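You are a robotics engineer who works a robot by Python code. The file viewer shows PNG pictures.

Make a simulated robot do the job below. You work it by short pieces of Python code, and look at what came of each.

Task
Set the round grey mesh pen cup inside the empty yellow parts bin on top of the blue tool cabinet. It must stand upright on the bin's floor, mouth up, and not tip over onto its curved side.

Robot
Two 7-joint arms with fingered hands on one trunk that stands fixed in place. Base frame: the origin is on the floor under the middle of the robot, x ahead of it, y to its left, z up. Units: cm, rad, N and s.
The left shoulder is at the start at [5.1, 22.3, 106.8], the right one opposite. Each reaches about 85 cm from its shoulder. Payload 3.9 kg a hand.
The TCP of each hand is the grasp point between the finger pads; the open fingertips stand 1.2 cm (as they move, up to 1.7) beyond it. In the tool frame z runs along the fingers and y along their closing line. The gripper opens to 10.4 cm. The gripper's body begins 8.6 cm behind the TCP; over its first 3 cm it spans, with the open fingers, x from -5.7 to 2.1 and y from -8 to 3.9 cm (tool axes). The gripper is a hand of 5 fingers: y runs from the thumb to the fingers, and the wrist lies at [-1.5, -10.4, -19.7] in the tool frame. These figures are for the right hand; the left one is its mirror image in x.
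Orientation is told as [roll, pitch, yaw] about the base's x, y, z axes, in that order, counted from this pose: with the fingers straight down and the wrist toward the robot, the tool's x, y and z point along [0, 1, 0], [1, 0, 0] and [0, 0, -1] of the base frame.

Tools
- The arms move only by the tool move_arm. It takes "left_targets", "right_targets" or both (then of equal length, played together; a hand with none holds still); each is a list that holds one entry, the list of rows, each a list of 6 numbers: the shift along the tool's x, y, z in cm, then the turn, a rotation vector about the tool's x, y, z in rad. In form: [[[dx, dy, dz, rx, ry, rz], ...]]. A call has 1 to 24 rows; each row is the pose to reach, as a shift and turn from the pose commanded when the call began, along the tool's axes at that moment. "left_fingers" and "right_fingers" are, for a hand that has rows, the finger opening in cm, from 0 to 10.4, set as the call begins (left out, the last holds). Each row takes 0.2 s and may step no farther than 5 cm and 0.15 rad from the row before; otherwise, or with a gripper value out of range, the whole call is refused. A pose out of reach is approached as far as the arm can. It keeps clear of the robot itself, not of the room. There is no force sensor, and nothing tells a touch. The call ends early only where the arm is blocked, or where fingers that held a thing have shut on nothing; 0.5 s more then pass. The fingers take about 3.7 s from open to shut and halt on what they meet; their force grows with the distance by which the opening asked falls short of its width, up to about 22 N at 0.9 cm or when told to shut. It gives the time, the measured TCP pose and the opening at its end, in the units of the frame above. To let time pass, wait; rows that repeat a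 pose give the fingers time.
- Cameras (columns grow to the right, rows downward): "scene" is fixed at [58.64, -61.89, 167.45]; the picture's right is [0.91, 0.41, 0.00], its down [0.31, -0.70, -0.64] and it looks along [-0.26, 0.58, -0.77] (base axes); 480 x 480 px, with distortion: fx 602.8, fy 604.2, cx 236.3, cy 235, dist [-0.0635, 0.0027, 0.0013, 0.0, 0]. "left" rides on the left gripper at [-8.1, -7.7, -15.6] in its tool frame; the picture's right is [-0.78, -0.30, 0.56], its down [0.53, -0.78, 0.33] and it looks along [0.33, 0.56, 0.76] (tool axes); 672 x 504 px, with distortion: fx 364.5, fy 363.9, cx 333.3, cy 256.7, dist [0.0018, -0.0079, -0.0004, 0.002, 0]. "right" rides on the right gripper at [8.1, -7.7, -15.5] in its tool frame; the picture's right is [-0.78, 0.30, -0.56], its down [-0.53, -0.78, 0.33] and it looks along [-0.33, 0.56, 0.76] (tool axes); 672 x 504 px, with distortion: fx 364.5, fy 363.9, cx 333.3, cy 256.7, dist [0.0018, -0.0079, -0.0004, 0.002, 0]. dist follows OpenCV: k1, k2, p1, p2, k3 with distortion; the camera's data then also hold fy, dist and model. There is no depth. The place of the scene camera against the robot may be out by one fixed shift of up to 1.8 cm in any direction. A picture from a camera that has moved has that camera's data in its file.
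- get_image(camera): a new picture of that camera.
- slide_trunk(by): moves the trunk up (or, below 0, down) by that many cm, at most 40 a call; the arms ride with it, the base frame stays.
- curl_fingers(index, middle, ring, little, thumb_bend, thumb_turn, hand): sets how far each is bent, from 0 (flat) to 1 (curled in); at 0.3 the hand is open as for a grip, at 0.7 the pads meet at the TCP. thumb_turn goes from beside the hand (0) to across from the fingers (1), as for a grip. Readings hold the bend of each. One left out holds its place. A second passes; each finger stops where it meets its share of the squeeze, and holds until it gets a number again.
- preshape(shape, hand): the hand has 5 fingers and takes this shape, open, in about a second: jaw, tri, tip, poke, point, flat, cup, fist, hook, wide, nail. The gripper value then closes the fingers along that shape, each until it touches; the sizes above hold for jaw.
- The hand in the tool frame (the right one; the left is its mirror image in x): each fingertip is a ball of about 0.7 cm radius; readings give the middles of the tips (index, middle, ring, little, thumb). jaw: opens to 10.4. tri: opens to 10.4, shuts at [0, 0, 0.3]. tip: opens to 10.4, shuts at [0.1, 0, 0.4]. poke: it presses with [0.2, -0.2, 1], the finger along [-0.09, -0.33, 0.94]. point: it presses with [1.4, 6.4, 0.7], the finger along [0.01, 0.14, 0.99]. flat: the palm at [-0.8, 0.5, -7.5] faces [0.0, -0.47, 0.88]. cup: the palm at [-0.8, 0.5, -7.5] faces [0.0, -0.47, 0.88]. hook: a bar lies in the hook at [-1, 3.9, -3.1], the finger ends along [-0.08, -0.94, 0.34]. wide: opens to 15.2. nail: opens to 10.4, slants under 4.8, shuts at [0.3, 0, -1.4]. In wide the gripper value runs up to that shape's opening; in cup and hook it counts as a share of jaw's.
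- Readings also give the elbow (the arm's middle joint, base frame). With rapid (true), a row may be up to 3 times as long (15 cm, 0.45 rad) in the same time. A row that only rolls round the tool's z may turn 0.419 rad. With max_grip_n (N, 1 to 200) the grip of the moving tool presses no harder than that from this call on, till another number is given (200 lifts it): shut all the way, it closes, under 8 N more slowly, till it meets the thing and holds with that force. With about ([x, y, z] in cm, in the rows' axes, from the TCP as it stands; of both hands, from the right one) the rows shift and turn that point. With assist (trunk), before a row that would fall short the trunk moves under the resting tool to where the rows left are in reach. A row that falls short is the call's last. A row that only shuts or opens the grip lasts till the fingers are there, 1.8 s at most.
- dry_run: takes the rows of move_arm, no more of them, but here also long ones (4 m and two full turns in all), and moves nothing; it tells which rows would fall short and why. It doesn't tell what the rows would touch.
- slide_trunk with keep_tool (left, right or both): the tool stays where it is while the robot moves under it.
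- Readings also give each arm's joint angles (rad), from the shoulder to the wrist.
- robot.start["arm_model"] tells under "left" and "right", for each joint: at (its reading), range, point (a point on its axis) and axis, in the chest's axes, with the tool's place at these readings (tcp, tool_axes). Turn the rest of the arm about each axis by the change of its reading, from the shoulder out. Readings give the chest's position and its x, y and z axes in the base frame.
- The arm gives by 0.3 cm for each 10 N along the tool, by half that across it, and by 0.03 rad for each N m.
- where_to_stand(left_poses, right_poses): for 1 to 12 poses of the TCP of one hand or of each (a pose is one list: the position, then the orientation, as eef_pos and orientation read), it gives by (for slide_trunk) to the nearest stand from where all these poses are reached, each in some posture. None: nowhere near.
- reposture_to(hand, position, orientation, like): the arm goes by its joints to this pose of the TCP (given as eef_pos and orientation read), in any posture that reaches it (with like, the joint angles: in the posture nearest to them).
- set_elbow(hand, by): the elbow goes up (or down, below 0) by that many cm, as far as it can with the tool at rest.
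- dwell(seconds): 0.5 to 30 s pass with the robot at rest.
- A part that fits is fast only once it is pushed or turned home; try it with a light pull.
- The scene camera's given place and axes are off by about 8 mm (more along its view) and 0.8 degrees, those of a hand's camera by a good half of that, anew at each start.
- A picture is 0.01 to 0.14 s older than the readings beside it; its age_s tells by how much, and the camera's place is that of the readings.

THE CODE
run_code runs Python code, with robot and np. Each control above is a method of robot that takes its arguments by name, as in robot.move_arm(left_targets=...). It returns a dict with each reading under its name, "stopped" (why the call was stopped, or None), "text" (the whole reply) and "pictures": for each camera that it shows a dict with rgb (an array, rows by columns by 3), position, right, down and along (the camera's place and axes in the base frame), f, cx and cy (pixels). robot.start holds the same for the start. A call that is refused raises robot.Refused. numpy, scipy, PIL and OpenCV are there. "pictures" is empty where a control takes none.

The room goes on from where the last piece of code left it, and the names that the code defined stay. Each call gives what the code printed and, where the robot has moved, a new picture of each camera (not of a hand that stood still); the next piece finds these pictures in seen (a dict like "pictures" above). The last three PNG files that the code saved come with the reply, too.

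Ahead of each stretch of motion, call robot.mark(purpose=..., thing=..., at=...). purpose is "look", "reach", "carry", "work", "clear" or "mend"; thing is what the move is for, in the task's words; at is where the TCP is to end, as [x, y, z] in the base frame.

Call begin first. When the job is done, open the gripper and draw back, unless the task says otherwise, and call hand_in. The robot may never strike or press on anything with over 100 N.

Request:
begin()

```text
The code runs in /workdir/runs/start0.
t: 0.0
left_eef_pos: [49.79, -7.09, 121.86]
left_orientation: [0.002, 0.002, 0.001]
left_gripper_width: 10.36
left_shape: jaw
left_bend: [0.3, 0.3, 0.3, 0.3, 0.3, 0.97]
left_fingertips: [[-0.63, 5.84, 0.3], [1.13, 5.91, 0.46], [2.84, 5.99, 0.05], [4.29, 5.67, -1.88], [-0.06, -5.92, 0.16]]
left_joint angles: [2.211, -0.082, -1.025, 1.079, 1.147, -1.972, 1.033]
left_elbow: [33.35, 18.02, 123.42]
right_eef_pos: [25.89, -39.62, 124.99]
right_orientation: [0.001, 0.001, -0.001]
right_gripper_width: 10.37
right_shape: jaw
right_bend: [0.3, 0.3, 0.3, 0.3, 0.3, 0.97]
right_fingertips: [[0.58, 5.82, 0.31], [-1.07, 5.86, 0.48], [-2.72, 5.92, 0.01], [-4.35, 5.7, -1.89], [0.06, -5.92, 0.21]]
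right_joint angles: [0.688, 2.079, 0.48, 1.749, -0.998, 1.792, -2.747]
right_elbow: [-1.72, -50.68, 121.97]
trunk travel left (down, up): [-19.0, 20.1]
chest position: [1.22, -0.25, 107.3]
chest axes: [[0.9895, -0.0001, -0.1447], [0.0004, 1.0, 0.0023], [0.1447, -0.0023, 0.9895]]
at 0 s; pictures: scene, right, left
```

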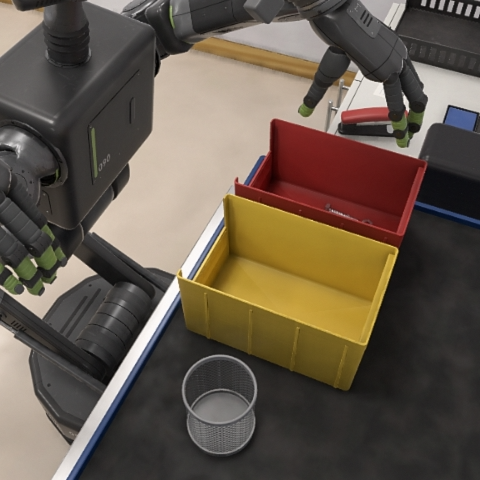

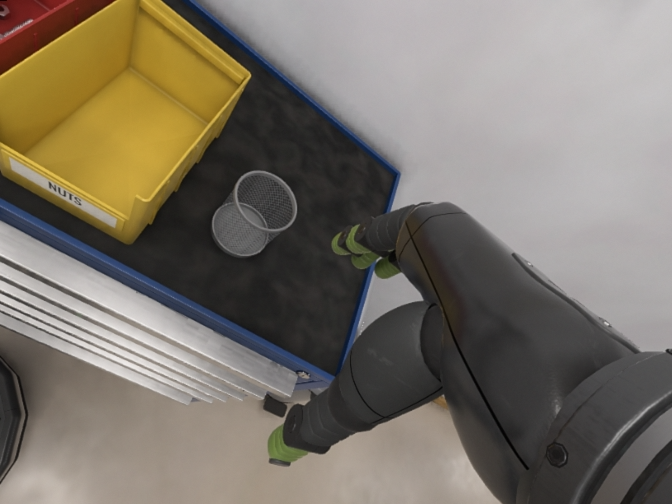

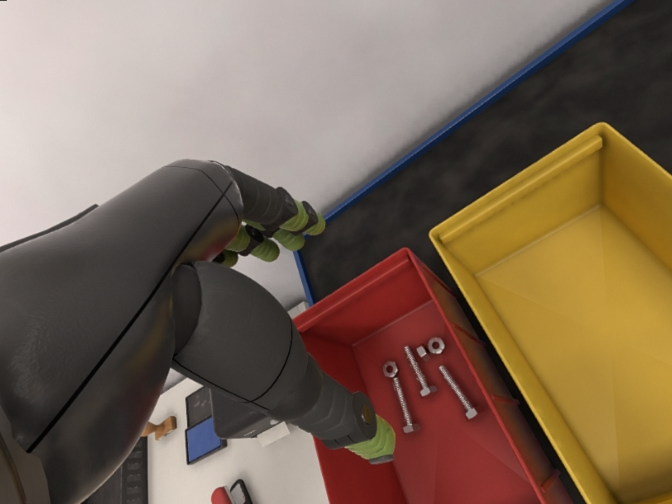

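```python
import numpy as np, cv2
from PIL import Image
S=robot.start
print(S.keys())
P0=S['pictures']
for k,p in P0.items():
    print(k,{a:(b if a!='rgb' else b.shape) for a,b in p.items()})
    im=Image.fromarray(p['rgb']); im.resize((im.width*2,im.height*2),Image.LANCZOS).save(f'{k}0.png')
print(S['arm_model'])
```

```text
dict_keys(['stopped', 'text', 't', 'left_eef_pos', 'left_orientation', 'left_gripper_width', 'left_shape', 'left_bend', 'left_fingertips', 'left_joint angles', 'left_elbow', 'right_eef_pos', 'right_orientation', 'right_gripper_width', 'right_shape', 'right_bend', 'right_fingertips', 'right_joint angles', 'right_elbow', 'trunk travel left (down, up)', 'chest position', 'chest axes', 'pictures', 'arm_model'])
scene {'position': array([ 58.64, -61.89, 167.45]), 'right': array([0.9134, 0.4071, 0.    ]), 'down': array([ 0.3139, -0.7042, -0.6368]), 'along': array([-0.2592,  0.5817, -0.771 ]), 'f': 602.8, 'cx': 236.3, 'cy': 235.0, 'fy': 604.2, 'dist': array([-0.0635,  0.0027,  0.0013,  0.    ,  0.    ]), 'model': 'radial', 'age_s': 0.047, 'rgb': (480, 480, 3)}
right {'position': array([ 18.24, -31.33, 140.48]), 'right': array([ 0.2952, -0.777 ,  0.556 ]), 'down': array([-0.777 , -0.5339, -0.3334]), 'along': array([ 0.5559, -0.3336, -0.7614]), 'f': 364.5, 'cx': 333.3, 'cy': 256.7, 'fy': 363.9, 'dist': array([ 0.0018, -0.0079, -0.0004,  0.002 ,  0.    ]), 'model': 'radial', 'age_s': 0.032, 'rgb': (504, 672, 3)}
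left {'position': array([ 42.04, -15.2 , 137.43]), 'right': array([-0.2969, -0.775 , -0.558 ]), 'down': array([-0.7775,  0.5354, -0.3299]), 'along': array([ 0.5544,  0.3359, -0.7615]), 'f': 364.5, 'cx': 333.3, 'cy': 256.7, 'fy': 363.9, 'dist': array([ 0.0018, -0.0079, -0.0004,  0.002 ,  0.    ]), 'model': 'radial', 'age_s': 0.049, 'rgb': (504, 672, 3)}
{'left': {'at': [2.21116, -0.08203, -1.02416, 1.07896, 1.14703, -1.97275, 1.03341], 'range': [[-1.15192, 2.96706], [-0.40143, 2.56563], [-2.56563, 2.56563], [0.03491, 2.51327], [-2.86234, 2.86234], [-2.00713, 2.00713], [-3.00197, 3.00197]], 'point': [[3.95, 15.6, 0.02], [3.95, 22.55, 0.01], [11.8, 21.75, 5.86], [29.39, 18.2, 20.28], [31.66, 11.23, 26.92], [32.77, -4.97, 39.53], [36.67, -4.98, 35.66]], 'axis': [[-0.0003, -1.0, 0.0022], [-0.5978, 0.002, 0.8016], [-0.7989, 0.0809, -0.596], [0.4764, -0.5198, -0.7091], [-0.0536, 0.7879, -0.6135], [-0.6041, -0.5148, -0.6083], [-0.7107, 0.0028, 0.7035]], 'slides': [False, False, False, False, False, False, False], 'tcp': [45.95, -6.54, 21.53], 'tool_axes': [[-0.0004, 1.0, -0.0044], [0.9895, 0.001, 0.1443], [0.1443, -0.0043, -0.9895]]}, 'right': {'at': [0.68783, 2.07799, 0.48014, 1.74865, -0.99763, 1.79298, -2.74715], 'range': [[-1.15192, 2.96706], [-0.40143, 2.56563], [-2.56563, 2.56563], [0.03491, 2.51327], [-2.86234, 2.86234], [-2.00713, 2.00713], [-3.00197, 3.00197]], 'point': [[3.94, -15.11, 0.09], [3.94, -22.06, 0.11], [0.9, -30.64, 3.81], [-5.32, -50.22, 14.21], [-1.17, -48.21, 22.95], [8.63, -40.45, 39.28], [12.55, -40.47, 35.41]], 'axis': [[-0.0003, -1.0, 0.0022], [-0.7724, -0.0012, -0.6352], [-0.3088, -0.8732, 0.3771], [-0.849, 0.4318, 0.3045], [0.4765, 0.377, 0.7942], [-0.2688, 0.9226, -0.2767], [0.7114, -0.0035, -0.7028]], 'slides': [False, False, False, False, False,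 False, False], 'tcp': [21.83, -39.03, 21.27], 'tool_axes': [[0.0014, 1.0, -0.0035], [0.9894, -0.0009, 0.1452], [0.1452, -0.0037, -0.9894]]}}
at 0 s; pictures: scene0.png, right0.png, left0.png
```

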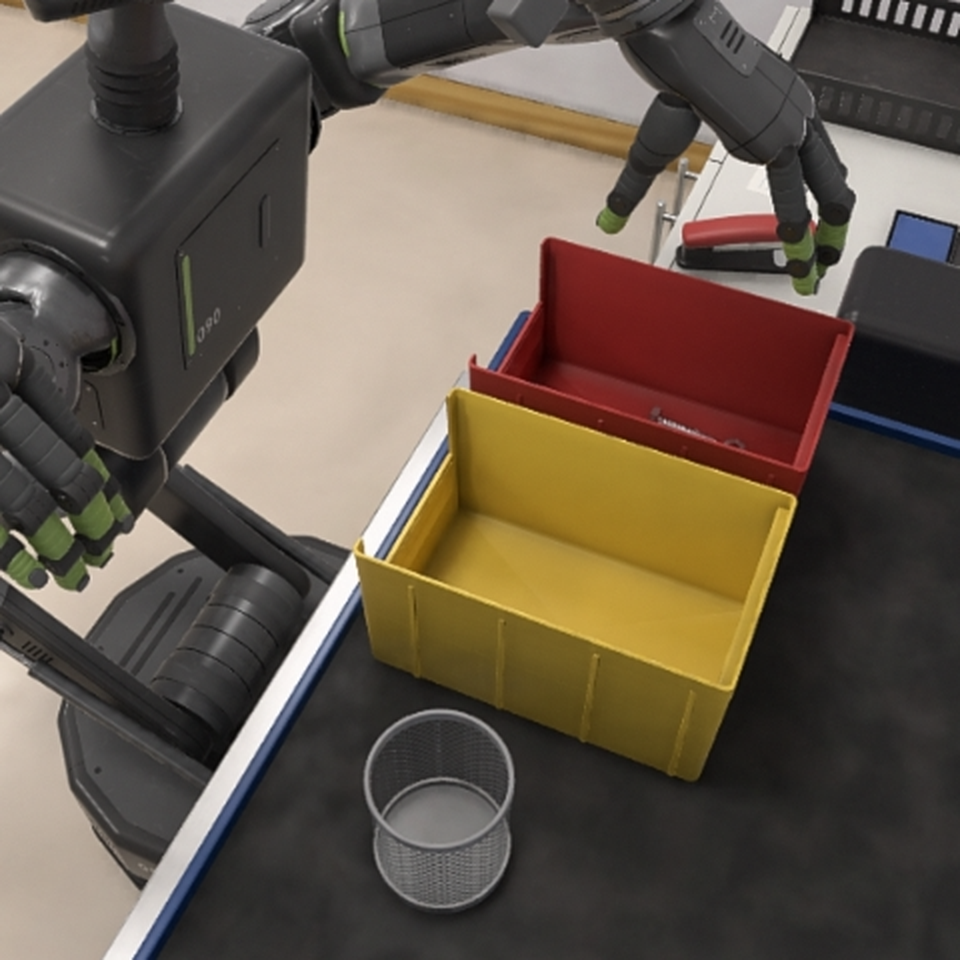

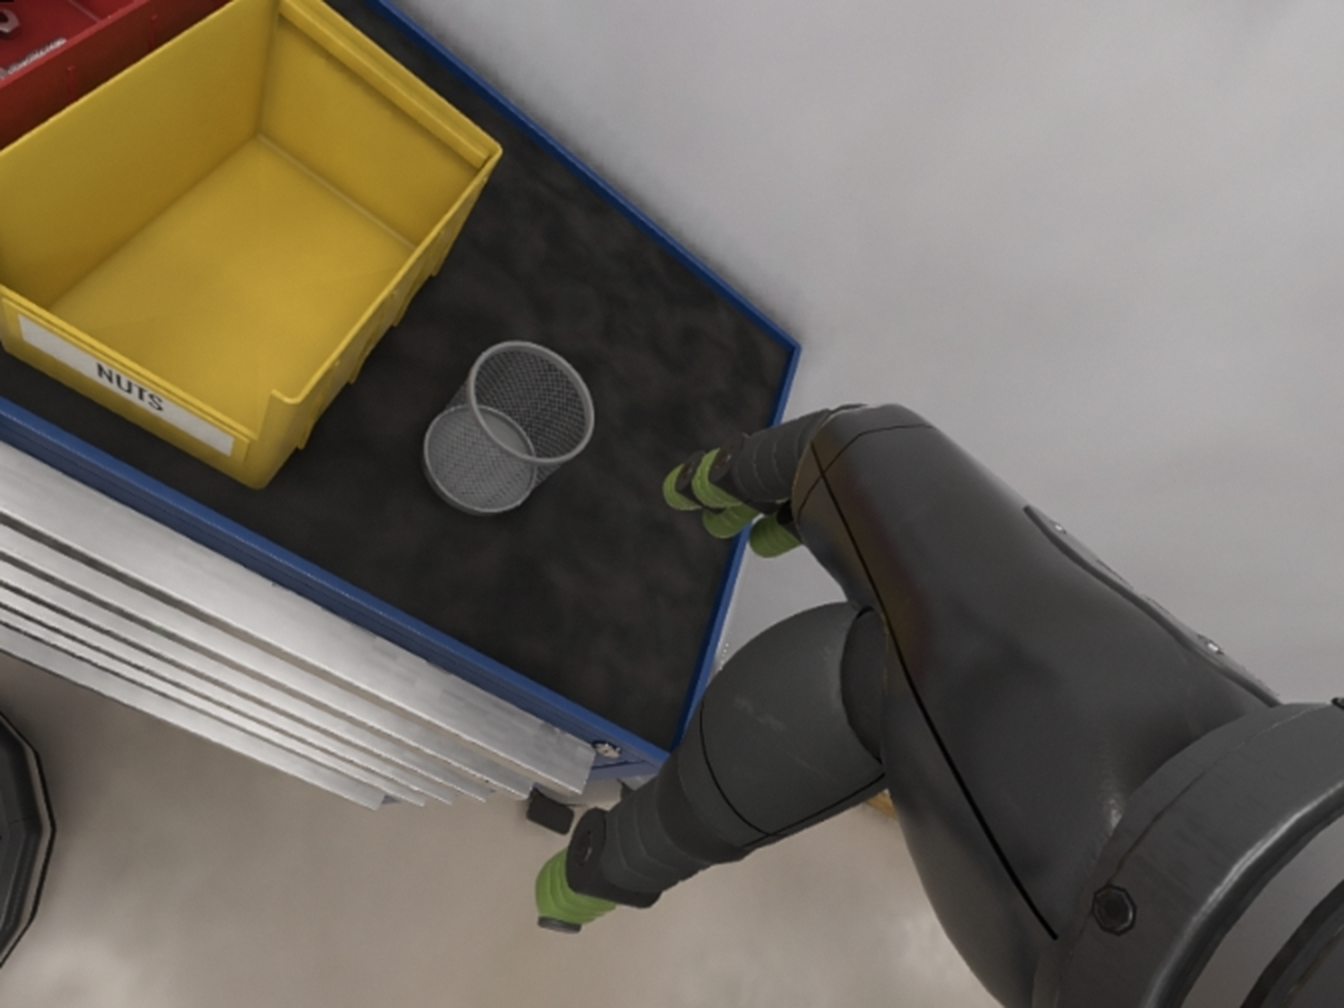

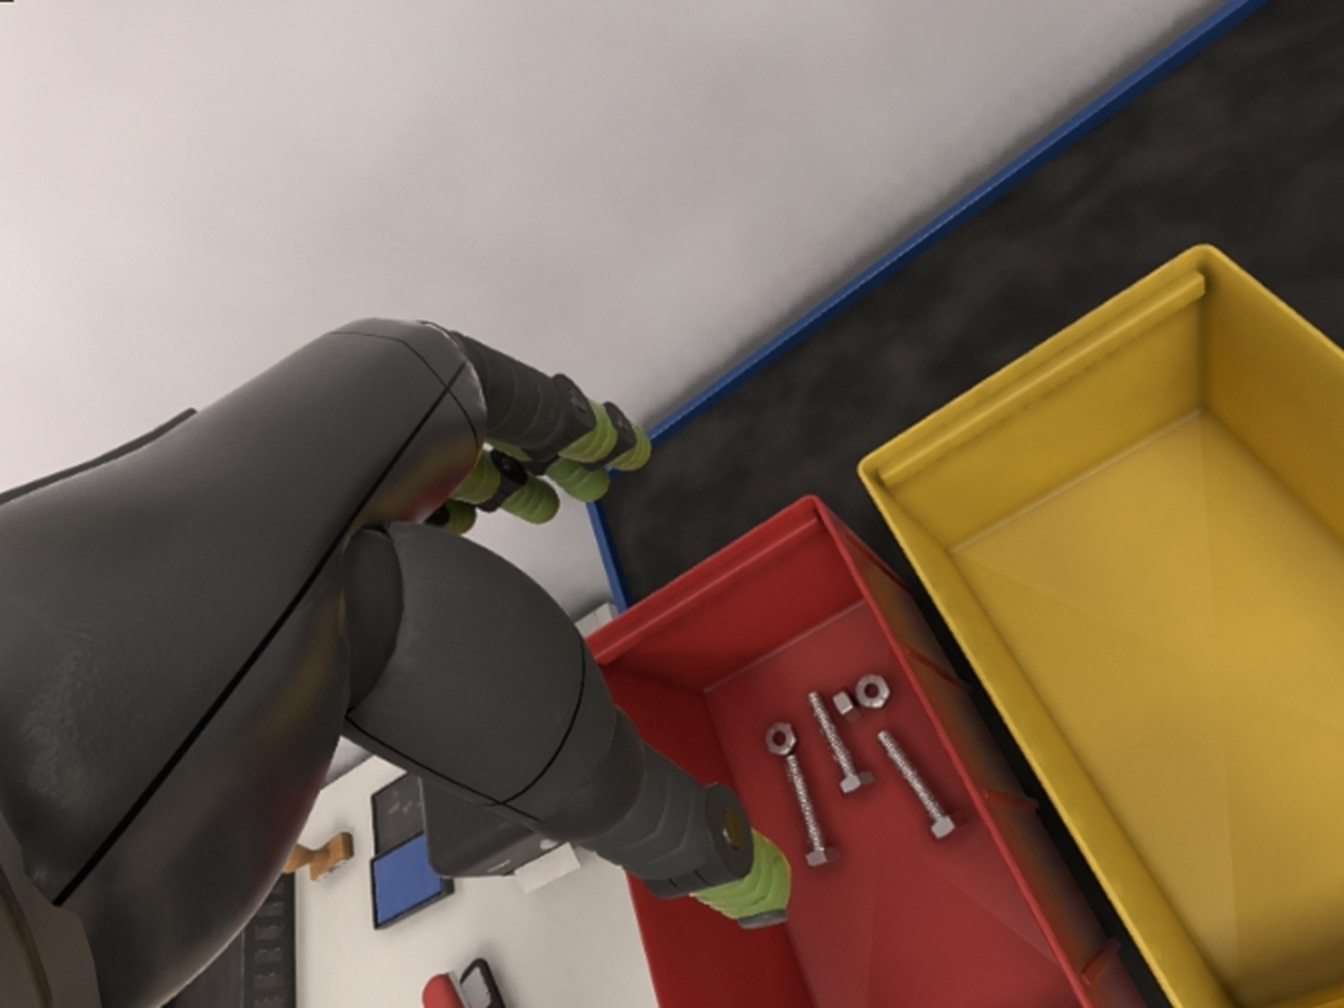

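```python
from scipy.optimize import least_squares
from scipy.spatial.transform import Rotation as Rot
np.set_printoptions(precision=2,suppress=True)
def K(p): return np.array([[p['f'],0,p['cx']],[0,p['fy'],p['cy']],[0,0,1.]])
def ray(p,uv):
    n=cv2.undistortPoints(np.array([[uv]],float),K(p),np.array(p['dist'],float))[0,0]
    d=n[0]*p['right']+n[1]*p['down']+p['along']; return np.array(p['position']),d/np.linalg.norm(d)
def proj(p,X):
    X=np.atleast_2d(X)-p['position']; C=np.stack([X@p['right'],X@p['down'],X@p['along']],1)
    return cv2.projectPoints(C,np.zeros(3),np.zeros(3),K(p),np.array(p['dist'],float))[0][:,0]
def tri(obs):
    A=np.zeros((3,3));b=np.zeros(3);rs=[]
    for p,uv in obs:
        o,d=ray(p,uv);M=np.eye(3)-np.outer(d,d);A+=M;b+=M@o;rs.append((o,M))
    X=np.linalg.solve(A,b);return X,[round(float(np.linalg.norm(M@(X-o))),2) for o,M in rs]
def onz(p,uv,z):
    o,d=ray(p,uv);return o+d*(z-o[2])/d[2]
s,r,l=P0['scene'],P0['right'],P0['left']
h=lambda u,v:((u-.5)/2,(v-.5)/2)
print('far right top',tri([(s,h(731,689)),(r,h(499,150)),(l,h(1205,247))]))
print('far left top',tri([(s,h(795,497)),(l,h(861,466))]))
print('near right top',tri([(s,h(358,553)),(r,h(298,402))]))
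print('far left floor',tri([(r,h(260,135)),(l,h(952,551))]))
print('near right bottom',tri([(s,h(375,657)),(r,h(259,489))]))
print('near left floor', tri([(s,h(461,510)),(r,h(45,310))]))
print('cup top',tri([(s,h(439,779)),(r,h(531,402))]))
print('cup bottom',tri([(s,h(442,846)),(r,h(479,459))]))
def crop(p,box,sc,name):
    im=Image.fromarray(p['rgb']).crop(box); im.resize((im.width*sc,im.height*sc),Image.BICUBIC).save(name)
crop(s,(160,340,280,470),8,'a.png');crop(r,(195,155,315,275),8,'b.png')
```

```text
far right top (array([ 58.22, -26.37, 108.62]), [0.34, 0.89, 0.84])
far left top (array([ 58.19, -12.34, 110.  ]), [0.12, 0.12])
near right top (array([ 35.17, -26.53, 108.8 ]), [0.25, 0.25])
far left floor (array([ 58.8 , -12.3 ,  94.97]), [0.39, 0.39])
near right bottom (array([ 35.43, -26.26,  96.79]), [0.1, 0.1])
near left floor (array([ 36.62, -14.29,  99.81]), [0.19, 0.19])
cup top (array([ 45.03, -35.94, 105.3 ]), [0.02, 0.02])
cup bottom (array([ 45.14, -36.06,  96.39]), [0.11, 0.11])
at 0 s; pictures: a.png, b.png
```

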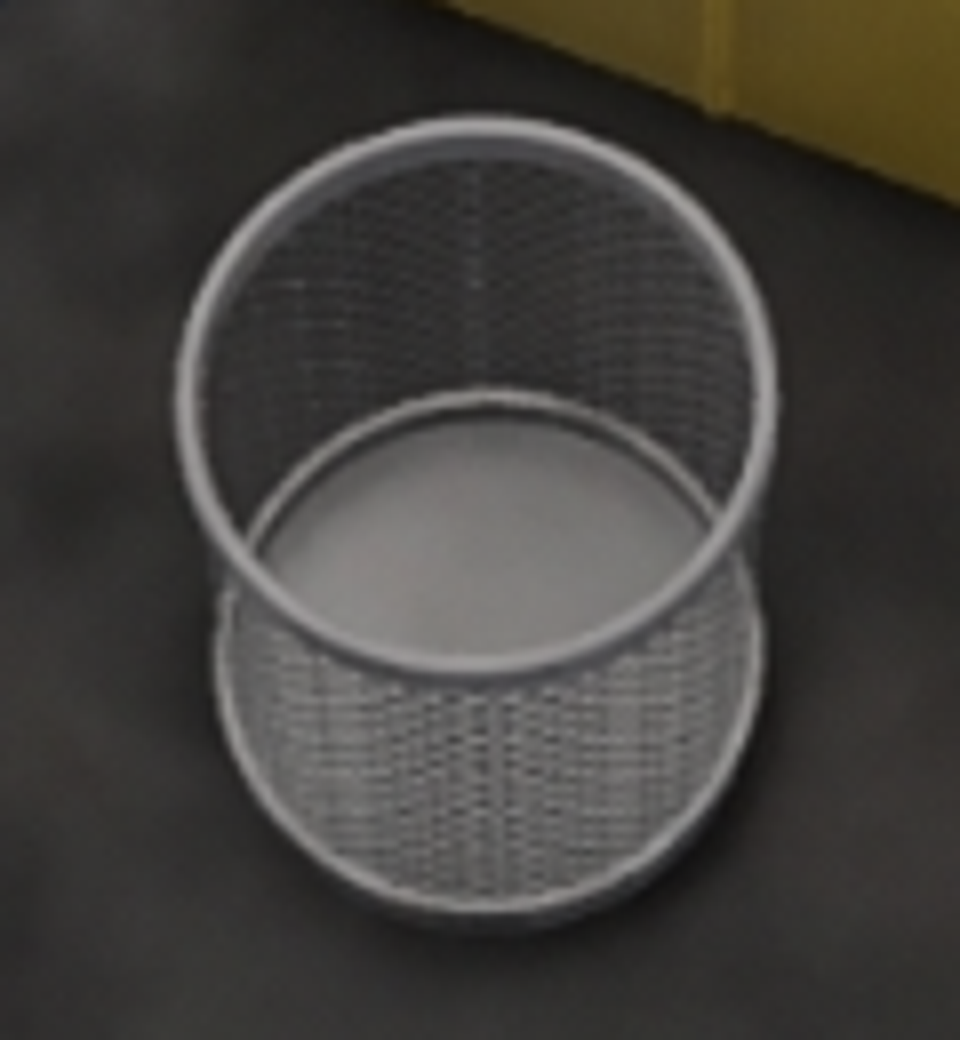

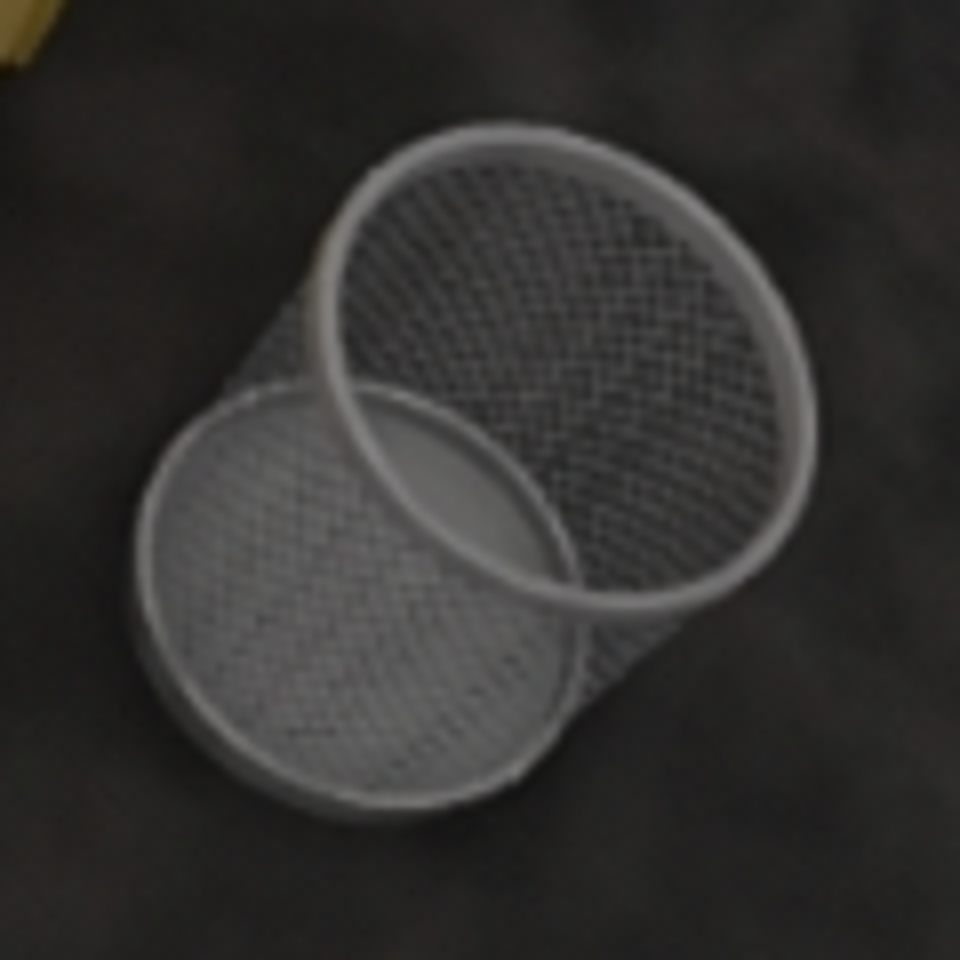

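```python
ca=lambda u,v:(160+(u+.5)/8-.5,340+(v+.5)/8-.5)
cb=lambda u,v:(195+(u+.5)/8-.5,155+(v+.5)/8-.5)
st=[ca(*q) for q in [(480,124),(186,400),(767,400),(480,665),(270,204),(680,202),(260,578),(700,567)]]
sb=[ca(*q) for q in [(490,396),(221,660),(760,650),(490,908),(300,835),(680,836),(330,443),(650,446)]]
rt=[cb(*q) for q in [(510,131),(321,310),(809,430),(620,600),(380,180),(700,200),(430,522),(760,545)]]
rb=[cb(*q) for q in [(143,550),(400,802),(300,383),(578,580),(230,730),(520,770),(180,450),(480,435)]]
def circ(pts):
    A=np.c_[2*pts[:,:2],np.ones(len(pts))];b=(pts[:,:2]**2).sum(1);x=np.linalg.lstsq(A,b,rcond=None)[0]
    R=np.sqrt(x[2]+x[0]**2+x[1]**2);return x[:2],R,np.std(np.linalg.norm(pts[:,:2]-x[:2],axis=1))
for z in [104,105,105.5,106,107]:
    print(z,circ(np.array([onz(s,q,z) for q in st])),circ(np.array([onz(r,q,z) for q in rt])))
for z in [95,96,97]:
    print(z,circ(np.array([onz(s,q,z) for q in sb])),circ(np.array([onz(r,q,z) for q in rb])))
crop(s,(160,170,420,400),5,'a.png');crop(r,(0,0,270,260),5,'b.png');crop(l,(410,110,672,504),3,'c.png')
```

```text
104 (array([ 44.63, -35.25]), np.float64(4.120473556873354), np.float64(0.021468852267310663)) (array([ 46.34, -36.19]), np.float64(4.032556700100717), np.float64(0.06327388659015984))
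105 (array([ 44.86, -35.67]), np.float64(4.055533075283207), np.float64(0.02113049368153759)) (array([ 45.57, -36.06]), np.float64(3.922015123892068), np.float64(0.06153940504985203))
105.5 (array([ 44.97, -35.88]), np.float64(4.02306283448821), np.float64(0.020961314388652372)) (array([ 45.18, -35.99]), np.float64(3.8667443357878346), np.float64(0.0606721642796981))
106 (array([ 45.08, -36.09]), np.float64(3.990592593693417), np.float64(0.020792135095768532)) (array([ 44.79, -35.92]), np.float64(3.811473547683118), np.float64(0.059804923509543965))
107 (array([ 45.3 , -36.51]), np.float64(3.9256521121035397), np.float64(0.02045377650999441)) (array([ 44.02, -35.79]), np.float64(3.7009319714738695), np.float64(0.05807044196923512))
95 (array([ 44.69, -35.33]), np.float64(4.195815547521508), np.float64(0.03582131563416152)) (array([ 46.42, -36.29]), np.float64(4.0695601217614215), np.float64(0.027013041931700704))
96 (array([ 44.88, -35.7 ]), np.float64(4.137902289446929), np.float64(0.03532688753707096)) (array([ 45.8 , -36.18]), np.float64(3.9800799080021583), np.float64(0.02641908762361831))
97 (array([ 45.08, -36.06]), np.float64(4.0799890313718015), np.float64(0.03483245943998046)) (array([ 45.18, -36.07]), np.float64(3.890599694243483), np.float64(0.025825133315534602))
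at 0 s; pictures: a.png, b.png, c.png
```

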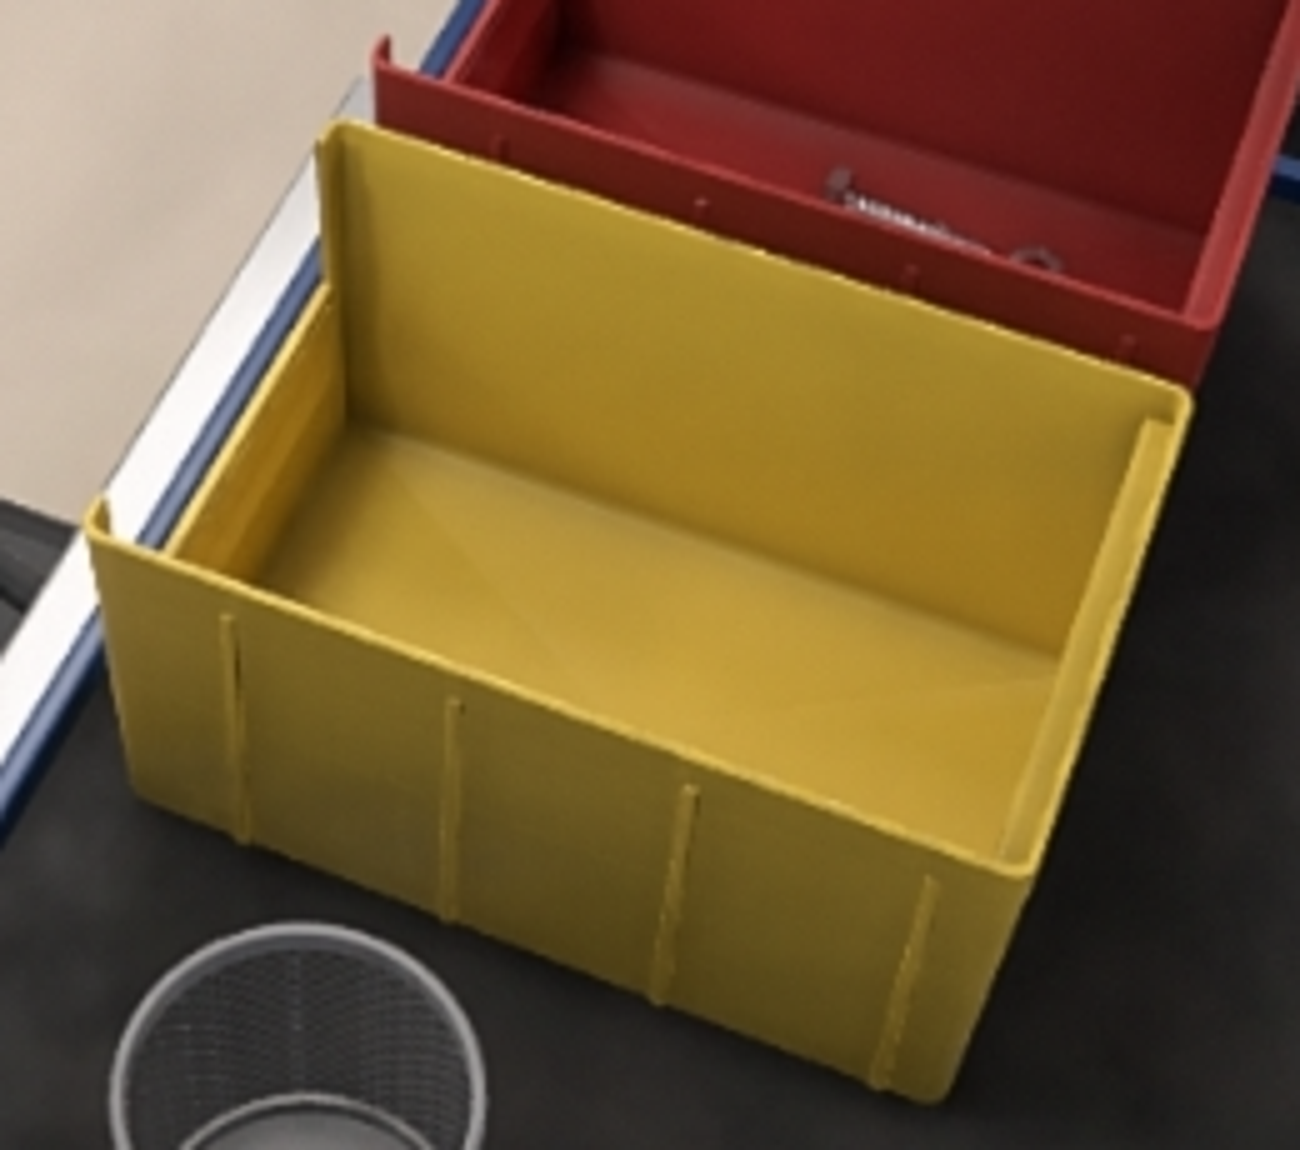

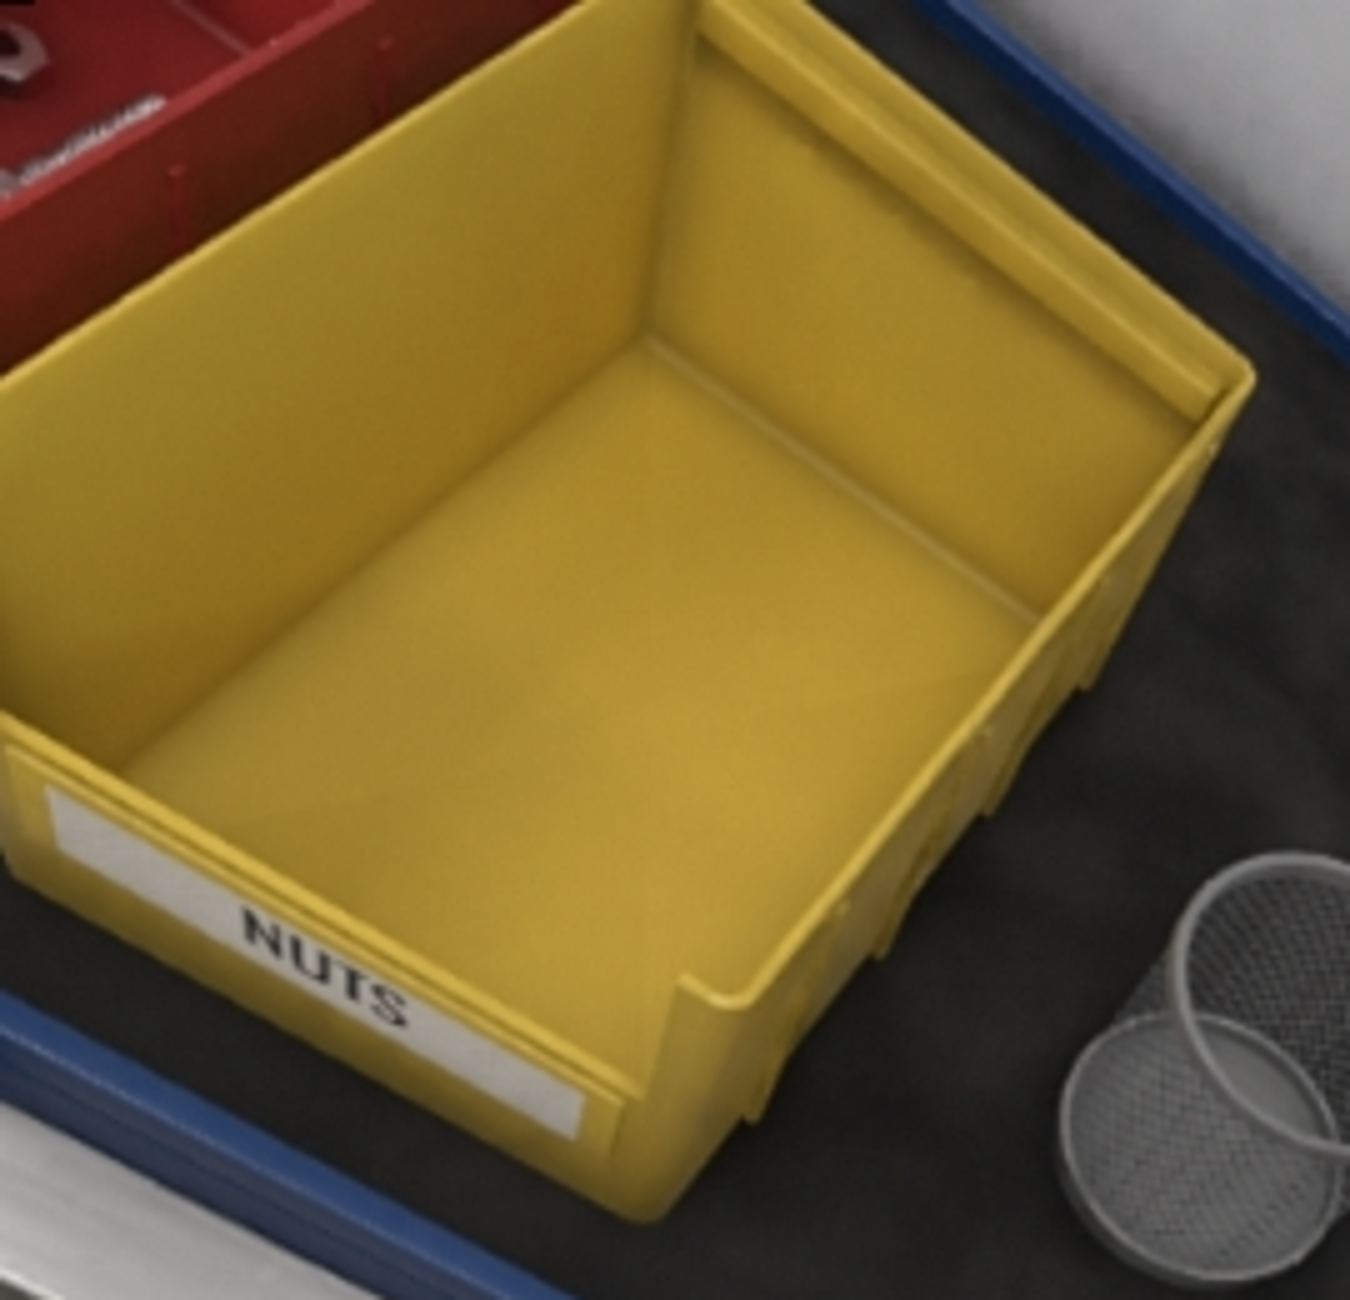

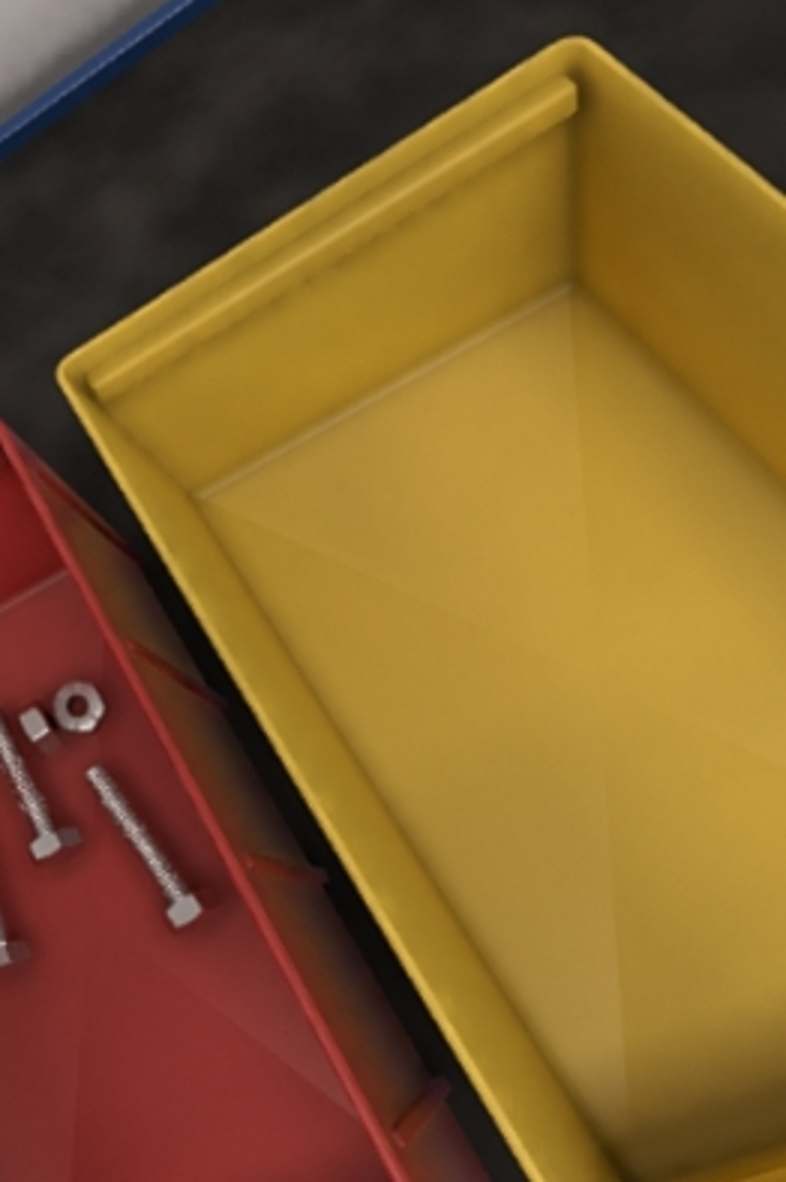

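```python
A=lambda u,v:(160+(u+.5)/5-.5,170+(v+.5)/5-.5)
B=lambda u,v:((u+.5)/5-.5,(v+.5)/5-.5)
C=lambda u,v:(410+(u+.5)/3-.5,110+(v+.5)/3-.5)
def adj(p,e):
    R=Rot.from_rotvec(e[3:]).as_matrix();q=dict(p);q['position']=p['position']+e[:3]
    for k in('right','down','along'):q[k]=R@p[k]
    return q
# (cam, uv, sx, sy, kind)
obs=[(0,A(1026,872),1,-1,'t'),(0,A(1190,394),1,1,'t'),(0,A(335,125),-1,1,'t'),(0,A(90,533),-1,-1,'t'),
(0,A(137,796),-1,-1,'b'),(0,A(940,1102),1,-1,'b'),(0,A(348,424),-1,1,'f'),
(1,B(1252,372),1,-1,'t'),(1,B(742,1004),-1,-1,'t'),(1,B(655,1222),-1,-1,'b'),(1,B(648,338),1,1,'f'),(1,B(8,872),-1,1,'b'),
(2,C(577,39),1,-1,'t'),(2,C(60,370),1,1,'t'),(2,C(573,286),1,-1,'f'),(2,C(196,495),1,1,'f')]
def res(x,show=False):
    cams=[adj(p,x[6*i:6*i+6]) for i,p in enumerate((s,r,l))]
    bx,by,yaw,L,W,z0,H,cx,cy,cr,ch,cb_,tap=x[18:]
    out=[]
    for c,uv,sx,sy,k in obs:
        ins={'t':0,'b':tap-0.1,'f':tap+0.2}[k]; z={'t':z0+H,'b':z0,'f':z0+0.4}[k]
        v=np.array([sx*(L/2-ins),sy*(W/2-ins)]);cs,sn=np.cos(yaw),np.sin(yaw)
        X=[bx+cs*v[0]-sn*v[1],by+sn*v[0]+cs*v[1],z]
        e=proj(cams[c],np.array(X))[0]-uv
        if show:print(c,k,sx,sy,e)
        out+=list(e/1.0)
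    for c,pts,z in[(0,st,z0+ch),(0,sb,z0+cb_),(1,rt,z0+ch),(1,rb,z0+cb_)]:
        for q in pts:
            out.append((np.linalg.norm(onz(cams[c],q,z)[:2]-[cx,cy])-cr)/0.08)
    out+=list(x[0:3]/1.1)+list(x[3:6]/0.01)+list(x[6:9]/0.3)+list(x[9:12]/0.006)+list(x[12:15]/0.3)+list(x[15:18]/0.006)
    out+=[(cb_-0.7)/0.2,tap/0.3]
    return np.array(out)
x0=np.r_[np.zeros(18),47,-19.5,0,23,14,96,12.5,45,-36,4,9.5,0.7,0]
f=least_squares(res,x0);x=f.x;res(x,True)
sd=np.sqrt(np.diag(np.linalg.inv(f.jac.T@f.jac)))
np.set_printoptions(precision=3,suppress=True)
print(x[:18].reshape(3,6));print(x[18:]);print(sd[18:],f.cost)
```

```text
0 t 1 -1 [0.29 0.38]
0 t 1 1 [-0.4  -0.14]
0 t -1 1 [ 0.23 -0.32]
0 t -1 -1 [-1.01  0.1 ]
0 b -1 -1 [-0.34  0.15]
0 b 1 -1 [-0.42  0.41]
0 f -1 1 [ 0.71 -0.33]
1 t 1 -1 [ 0.74 -0.81]
1 t -1 -1 [ 0.26 -0.4 ]
1 b -1 -1 [-0.62  0.37]
1 f 1 1 [-0.3   0.36]
1 b -1 1 [ 0.13 -0.72]
2 t 1 -1 [-0.09  0.56]
2 t 1 1 [0.74 0.53]
2 f 1 -1 [-0.99 -1.11]
2 f 1 1 [0.69 0.15]
[[ 0.266  0.182 -1.63   0.007  0.003 -0.003]
 [ 0.092 -0.083  0.755  0.006 -0.006 -0.007]
 [-0.111  0.07  -0.634 -0.001  0.001  0.006]]
[ 47.046 -19.326   0.008  22.659  14.388  96.963  11.977  45.602 -36.116
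   3.916   9.23    0.753   0.409]
[0.334 0.258 0.005 0.306 0.22  0.678 0.21  0.319 0.284 0.054 0.2   0.126
 0.048] 21.20683788094939
at 0 s; pictures: none, as the robot has not moved
```

```python
R0=np.array([[0,1,0],[1,0,0],[0,0,-1.]]).T
def tl(d): return list(map(float,R0.T@np.array(d,float)))+[0.,0.,0.]
pr=np.array(S['right_eef_pos']);pl=np.array(S['left_eef_pos'])
wr=[[45.6,-35.5,112],[45.6,-35.5,104.5],[45.6,-35.5,120],[46.5,-18,120],[46.5,-18,105],[46.5,-18,120]]
for ly in [[47,14,122],[44,14,122]]:
    d=robot.dry_run(right_targets=[[tl(np.array(w)-pr) for w in wr]],left_targets=[[tl(np.array(ly)-pl) for w in wr]])
    print(d['text'])
```

```text
every row is in reach
left fingertips at the last pose, as now bent (base frame): [[52.8, 13.5, 121.8], [52.9, 15.2, 121.7], [53.0, 16.9, 122.1], [52.7, 18.4, 124.0], [41.1, 14.1, 121.9]]
right fingertips at the last pose, as now bent (base frame): [[52.3, -17.3, 119.8], [52.4, -19.0, 119.7], [52.4, -20.7, 120.1], [52.2, -22.2, 122.0], [40.6, -17.9, 119.9]]
every row is in reach
left fingertips at the last pose, as now bent (base frame): [[49.8, 13.5, 121.8], [49.9, 15.2, 121.7], [50.0, 16.9, 122.1], [49.7, 18.4, 124.0], [38.1, 14.1, 121.9]]
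right fingertips at the last pose, as now bent (base frame): [[52.3, -17.3, 119.8], [52.4, -19.0, 119.7], [52.4, -20.7, 120.1], [52.2, -22.2, 122.0], [40.6, -17.9, 119.9]]
at 0 s; pictures: scene
```

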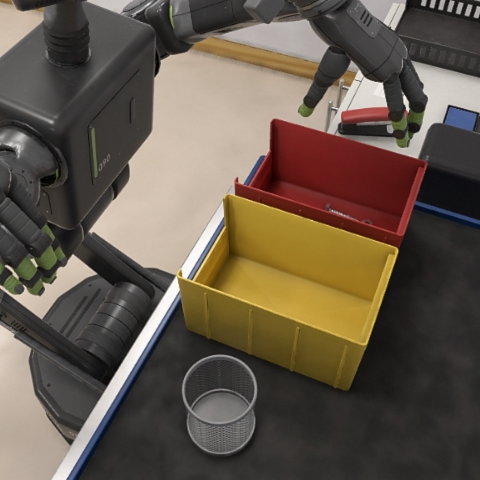

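```python
def ease(n): 
    t=np.arange(1,n+1)/n; return t*t*(3-2*t)
def bez(P,n):
    from math import comb
    P=np.array(P,float);k=len(P)-1
    return [sum(comb(k,i)*u**i*(1-u)**(k-i)*P[i] for i in range(k+1)) for u in ease(n)]
def show(d,h='right'):
    print('stopped',d['stopped'],'t',d['t'])
    for k in('eef_pos','orientation','gripper_width','bend','fingertips','joint angles','elbow'):print(k,d[f'{h}_{k}'])
pre=np.array([45.6,-35.5,111.]);lp=np.array([48,13,122.])
robot.mark(purpose='reach',thing='round grey mesh pen cup',at=[45.6,-35.5,104.6])
d=robot.move_arm(right_targets=[[tl(q-pr) for q in bez([pr,[43,-36,121],pre],11)]],left_targets=[[tl(q-pl) for q in bez([pl,lp],11)]])
cmd=pre.copy();show(d);print(d['left_eef_pos'],d['left_orientation'])
```

```text
stopped None t 3.3
eef_pos [45.58, -35.33, 111.09]
orientation [0.003, 0.001, -0.001]
gripper_width 10.37
bend [0.3, 0.3, 0.3, 0.3, 0.3, 0.97]
fingertips [[0.58, 5.82, 0.31], [-1.07, 5.86, 0.48], [-2.72, 5.92, 0.01], [-4.35, 5.7, -1.89], [0.06, -5.92, 0.21]]
joint angles [0.094, 2.161, 0.435, 1.854, -1.208, 1.136, -2.613]
elbow [7.94, -49.3, 125.49]
[48.11, 13.1, 121.98] [0.003, 0.002, 0.001]
at 3 s; pictures: scene, right, left
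```

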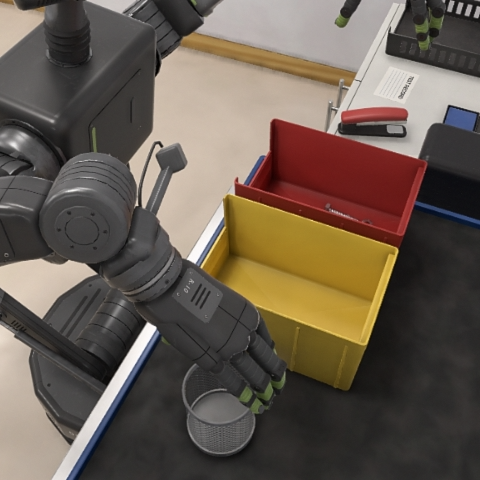

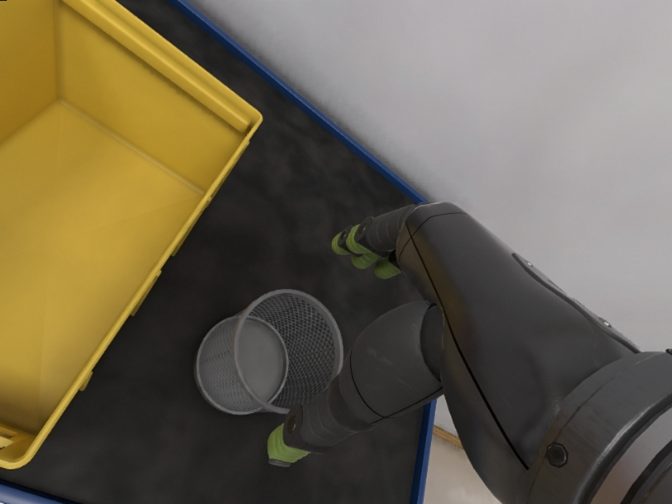

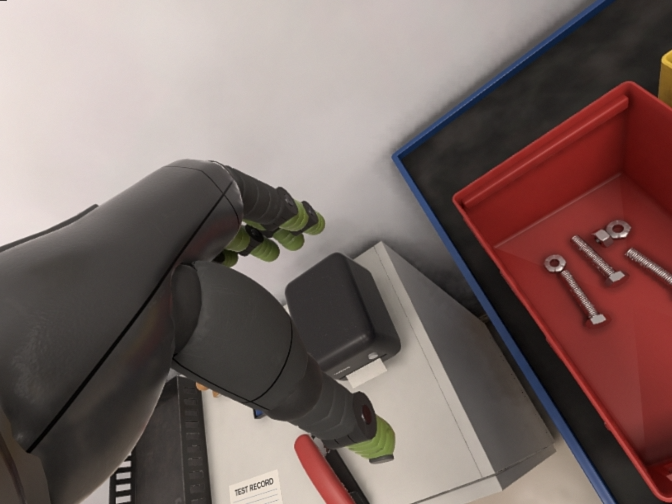

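```python
P1=dict(seen);r1=P1['right'];s1=P1['scene'];d1=d
print({k:v for k,v in r1.items() if k!='rgb'})
crop(r1,(180,270,360,430),6,'a.png');crop(r1,(0,60,300,504),3,'b.png')
tips=np.array(d['right_eef_pos'])+np.array(d['right_fingertips'])@R0.T
print(proj(r1,tips),proj(s1,tips),proj(adj(s1,x[:6]),tips))
crop(s1,(170,340,300,470),8,'c.png')
```

```text
{'position': array([ 37.9 , -27.13, 126.68]), 'right': array([ 0.297, -0.777,  0.555]), 'down': array([-0.778, -0.533, -0.332]), 'along': array([ 0.554, -0.333, -0.763]), 'f': 364.5, 'cx': 333.3, 'cy': 256.7, 'fy': 363.9, 'dist': array([ 0.002, -0.008, -0.   ,  0.002,  0.   ]), 'model': 'radial', 'age_s': 0.04}
[[351.585 237.491]
 [370.189 252.502]
 [394.536 263.232]
 [434.802 270.319]
 [289.296 446.245]] [[279.733 379.349]
 [274.005 394.021]
 [268.579 406.483]
 [260.783 412.162]
 [175.237 341.636]] [[276.734 377.391]
 [270.876 392.359]
 [265.292 405.014]
 [257.2   410.596]
 [169.932 339.274]]
at 3 s; pictures: a.png, b.png, c.png
```

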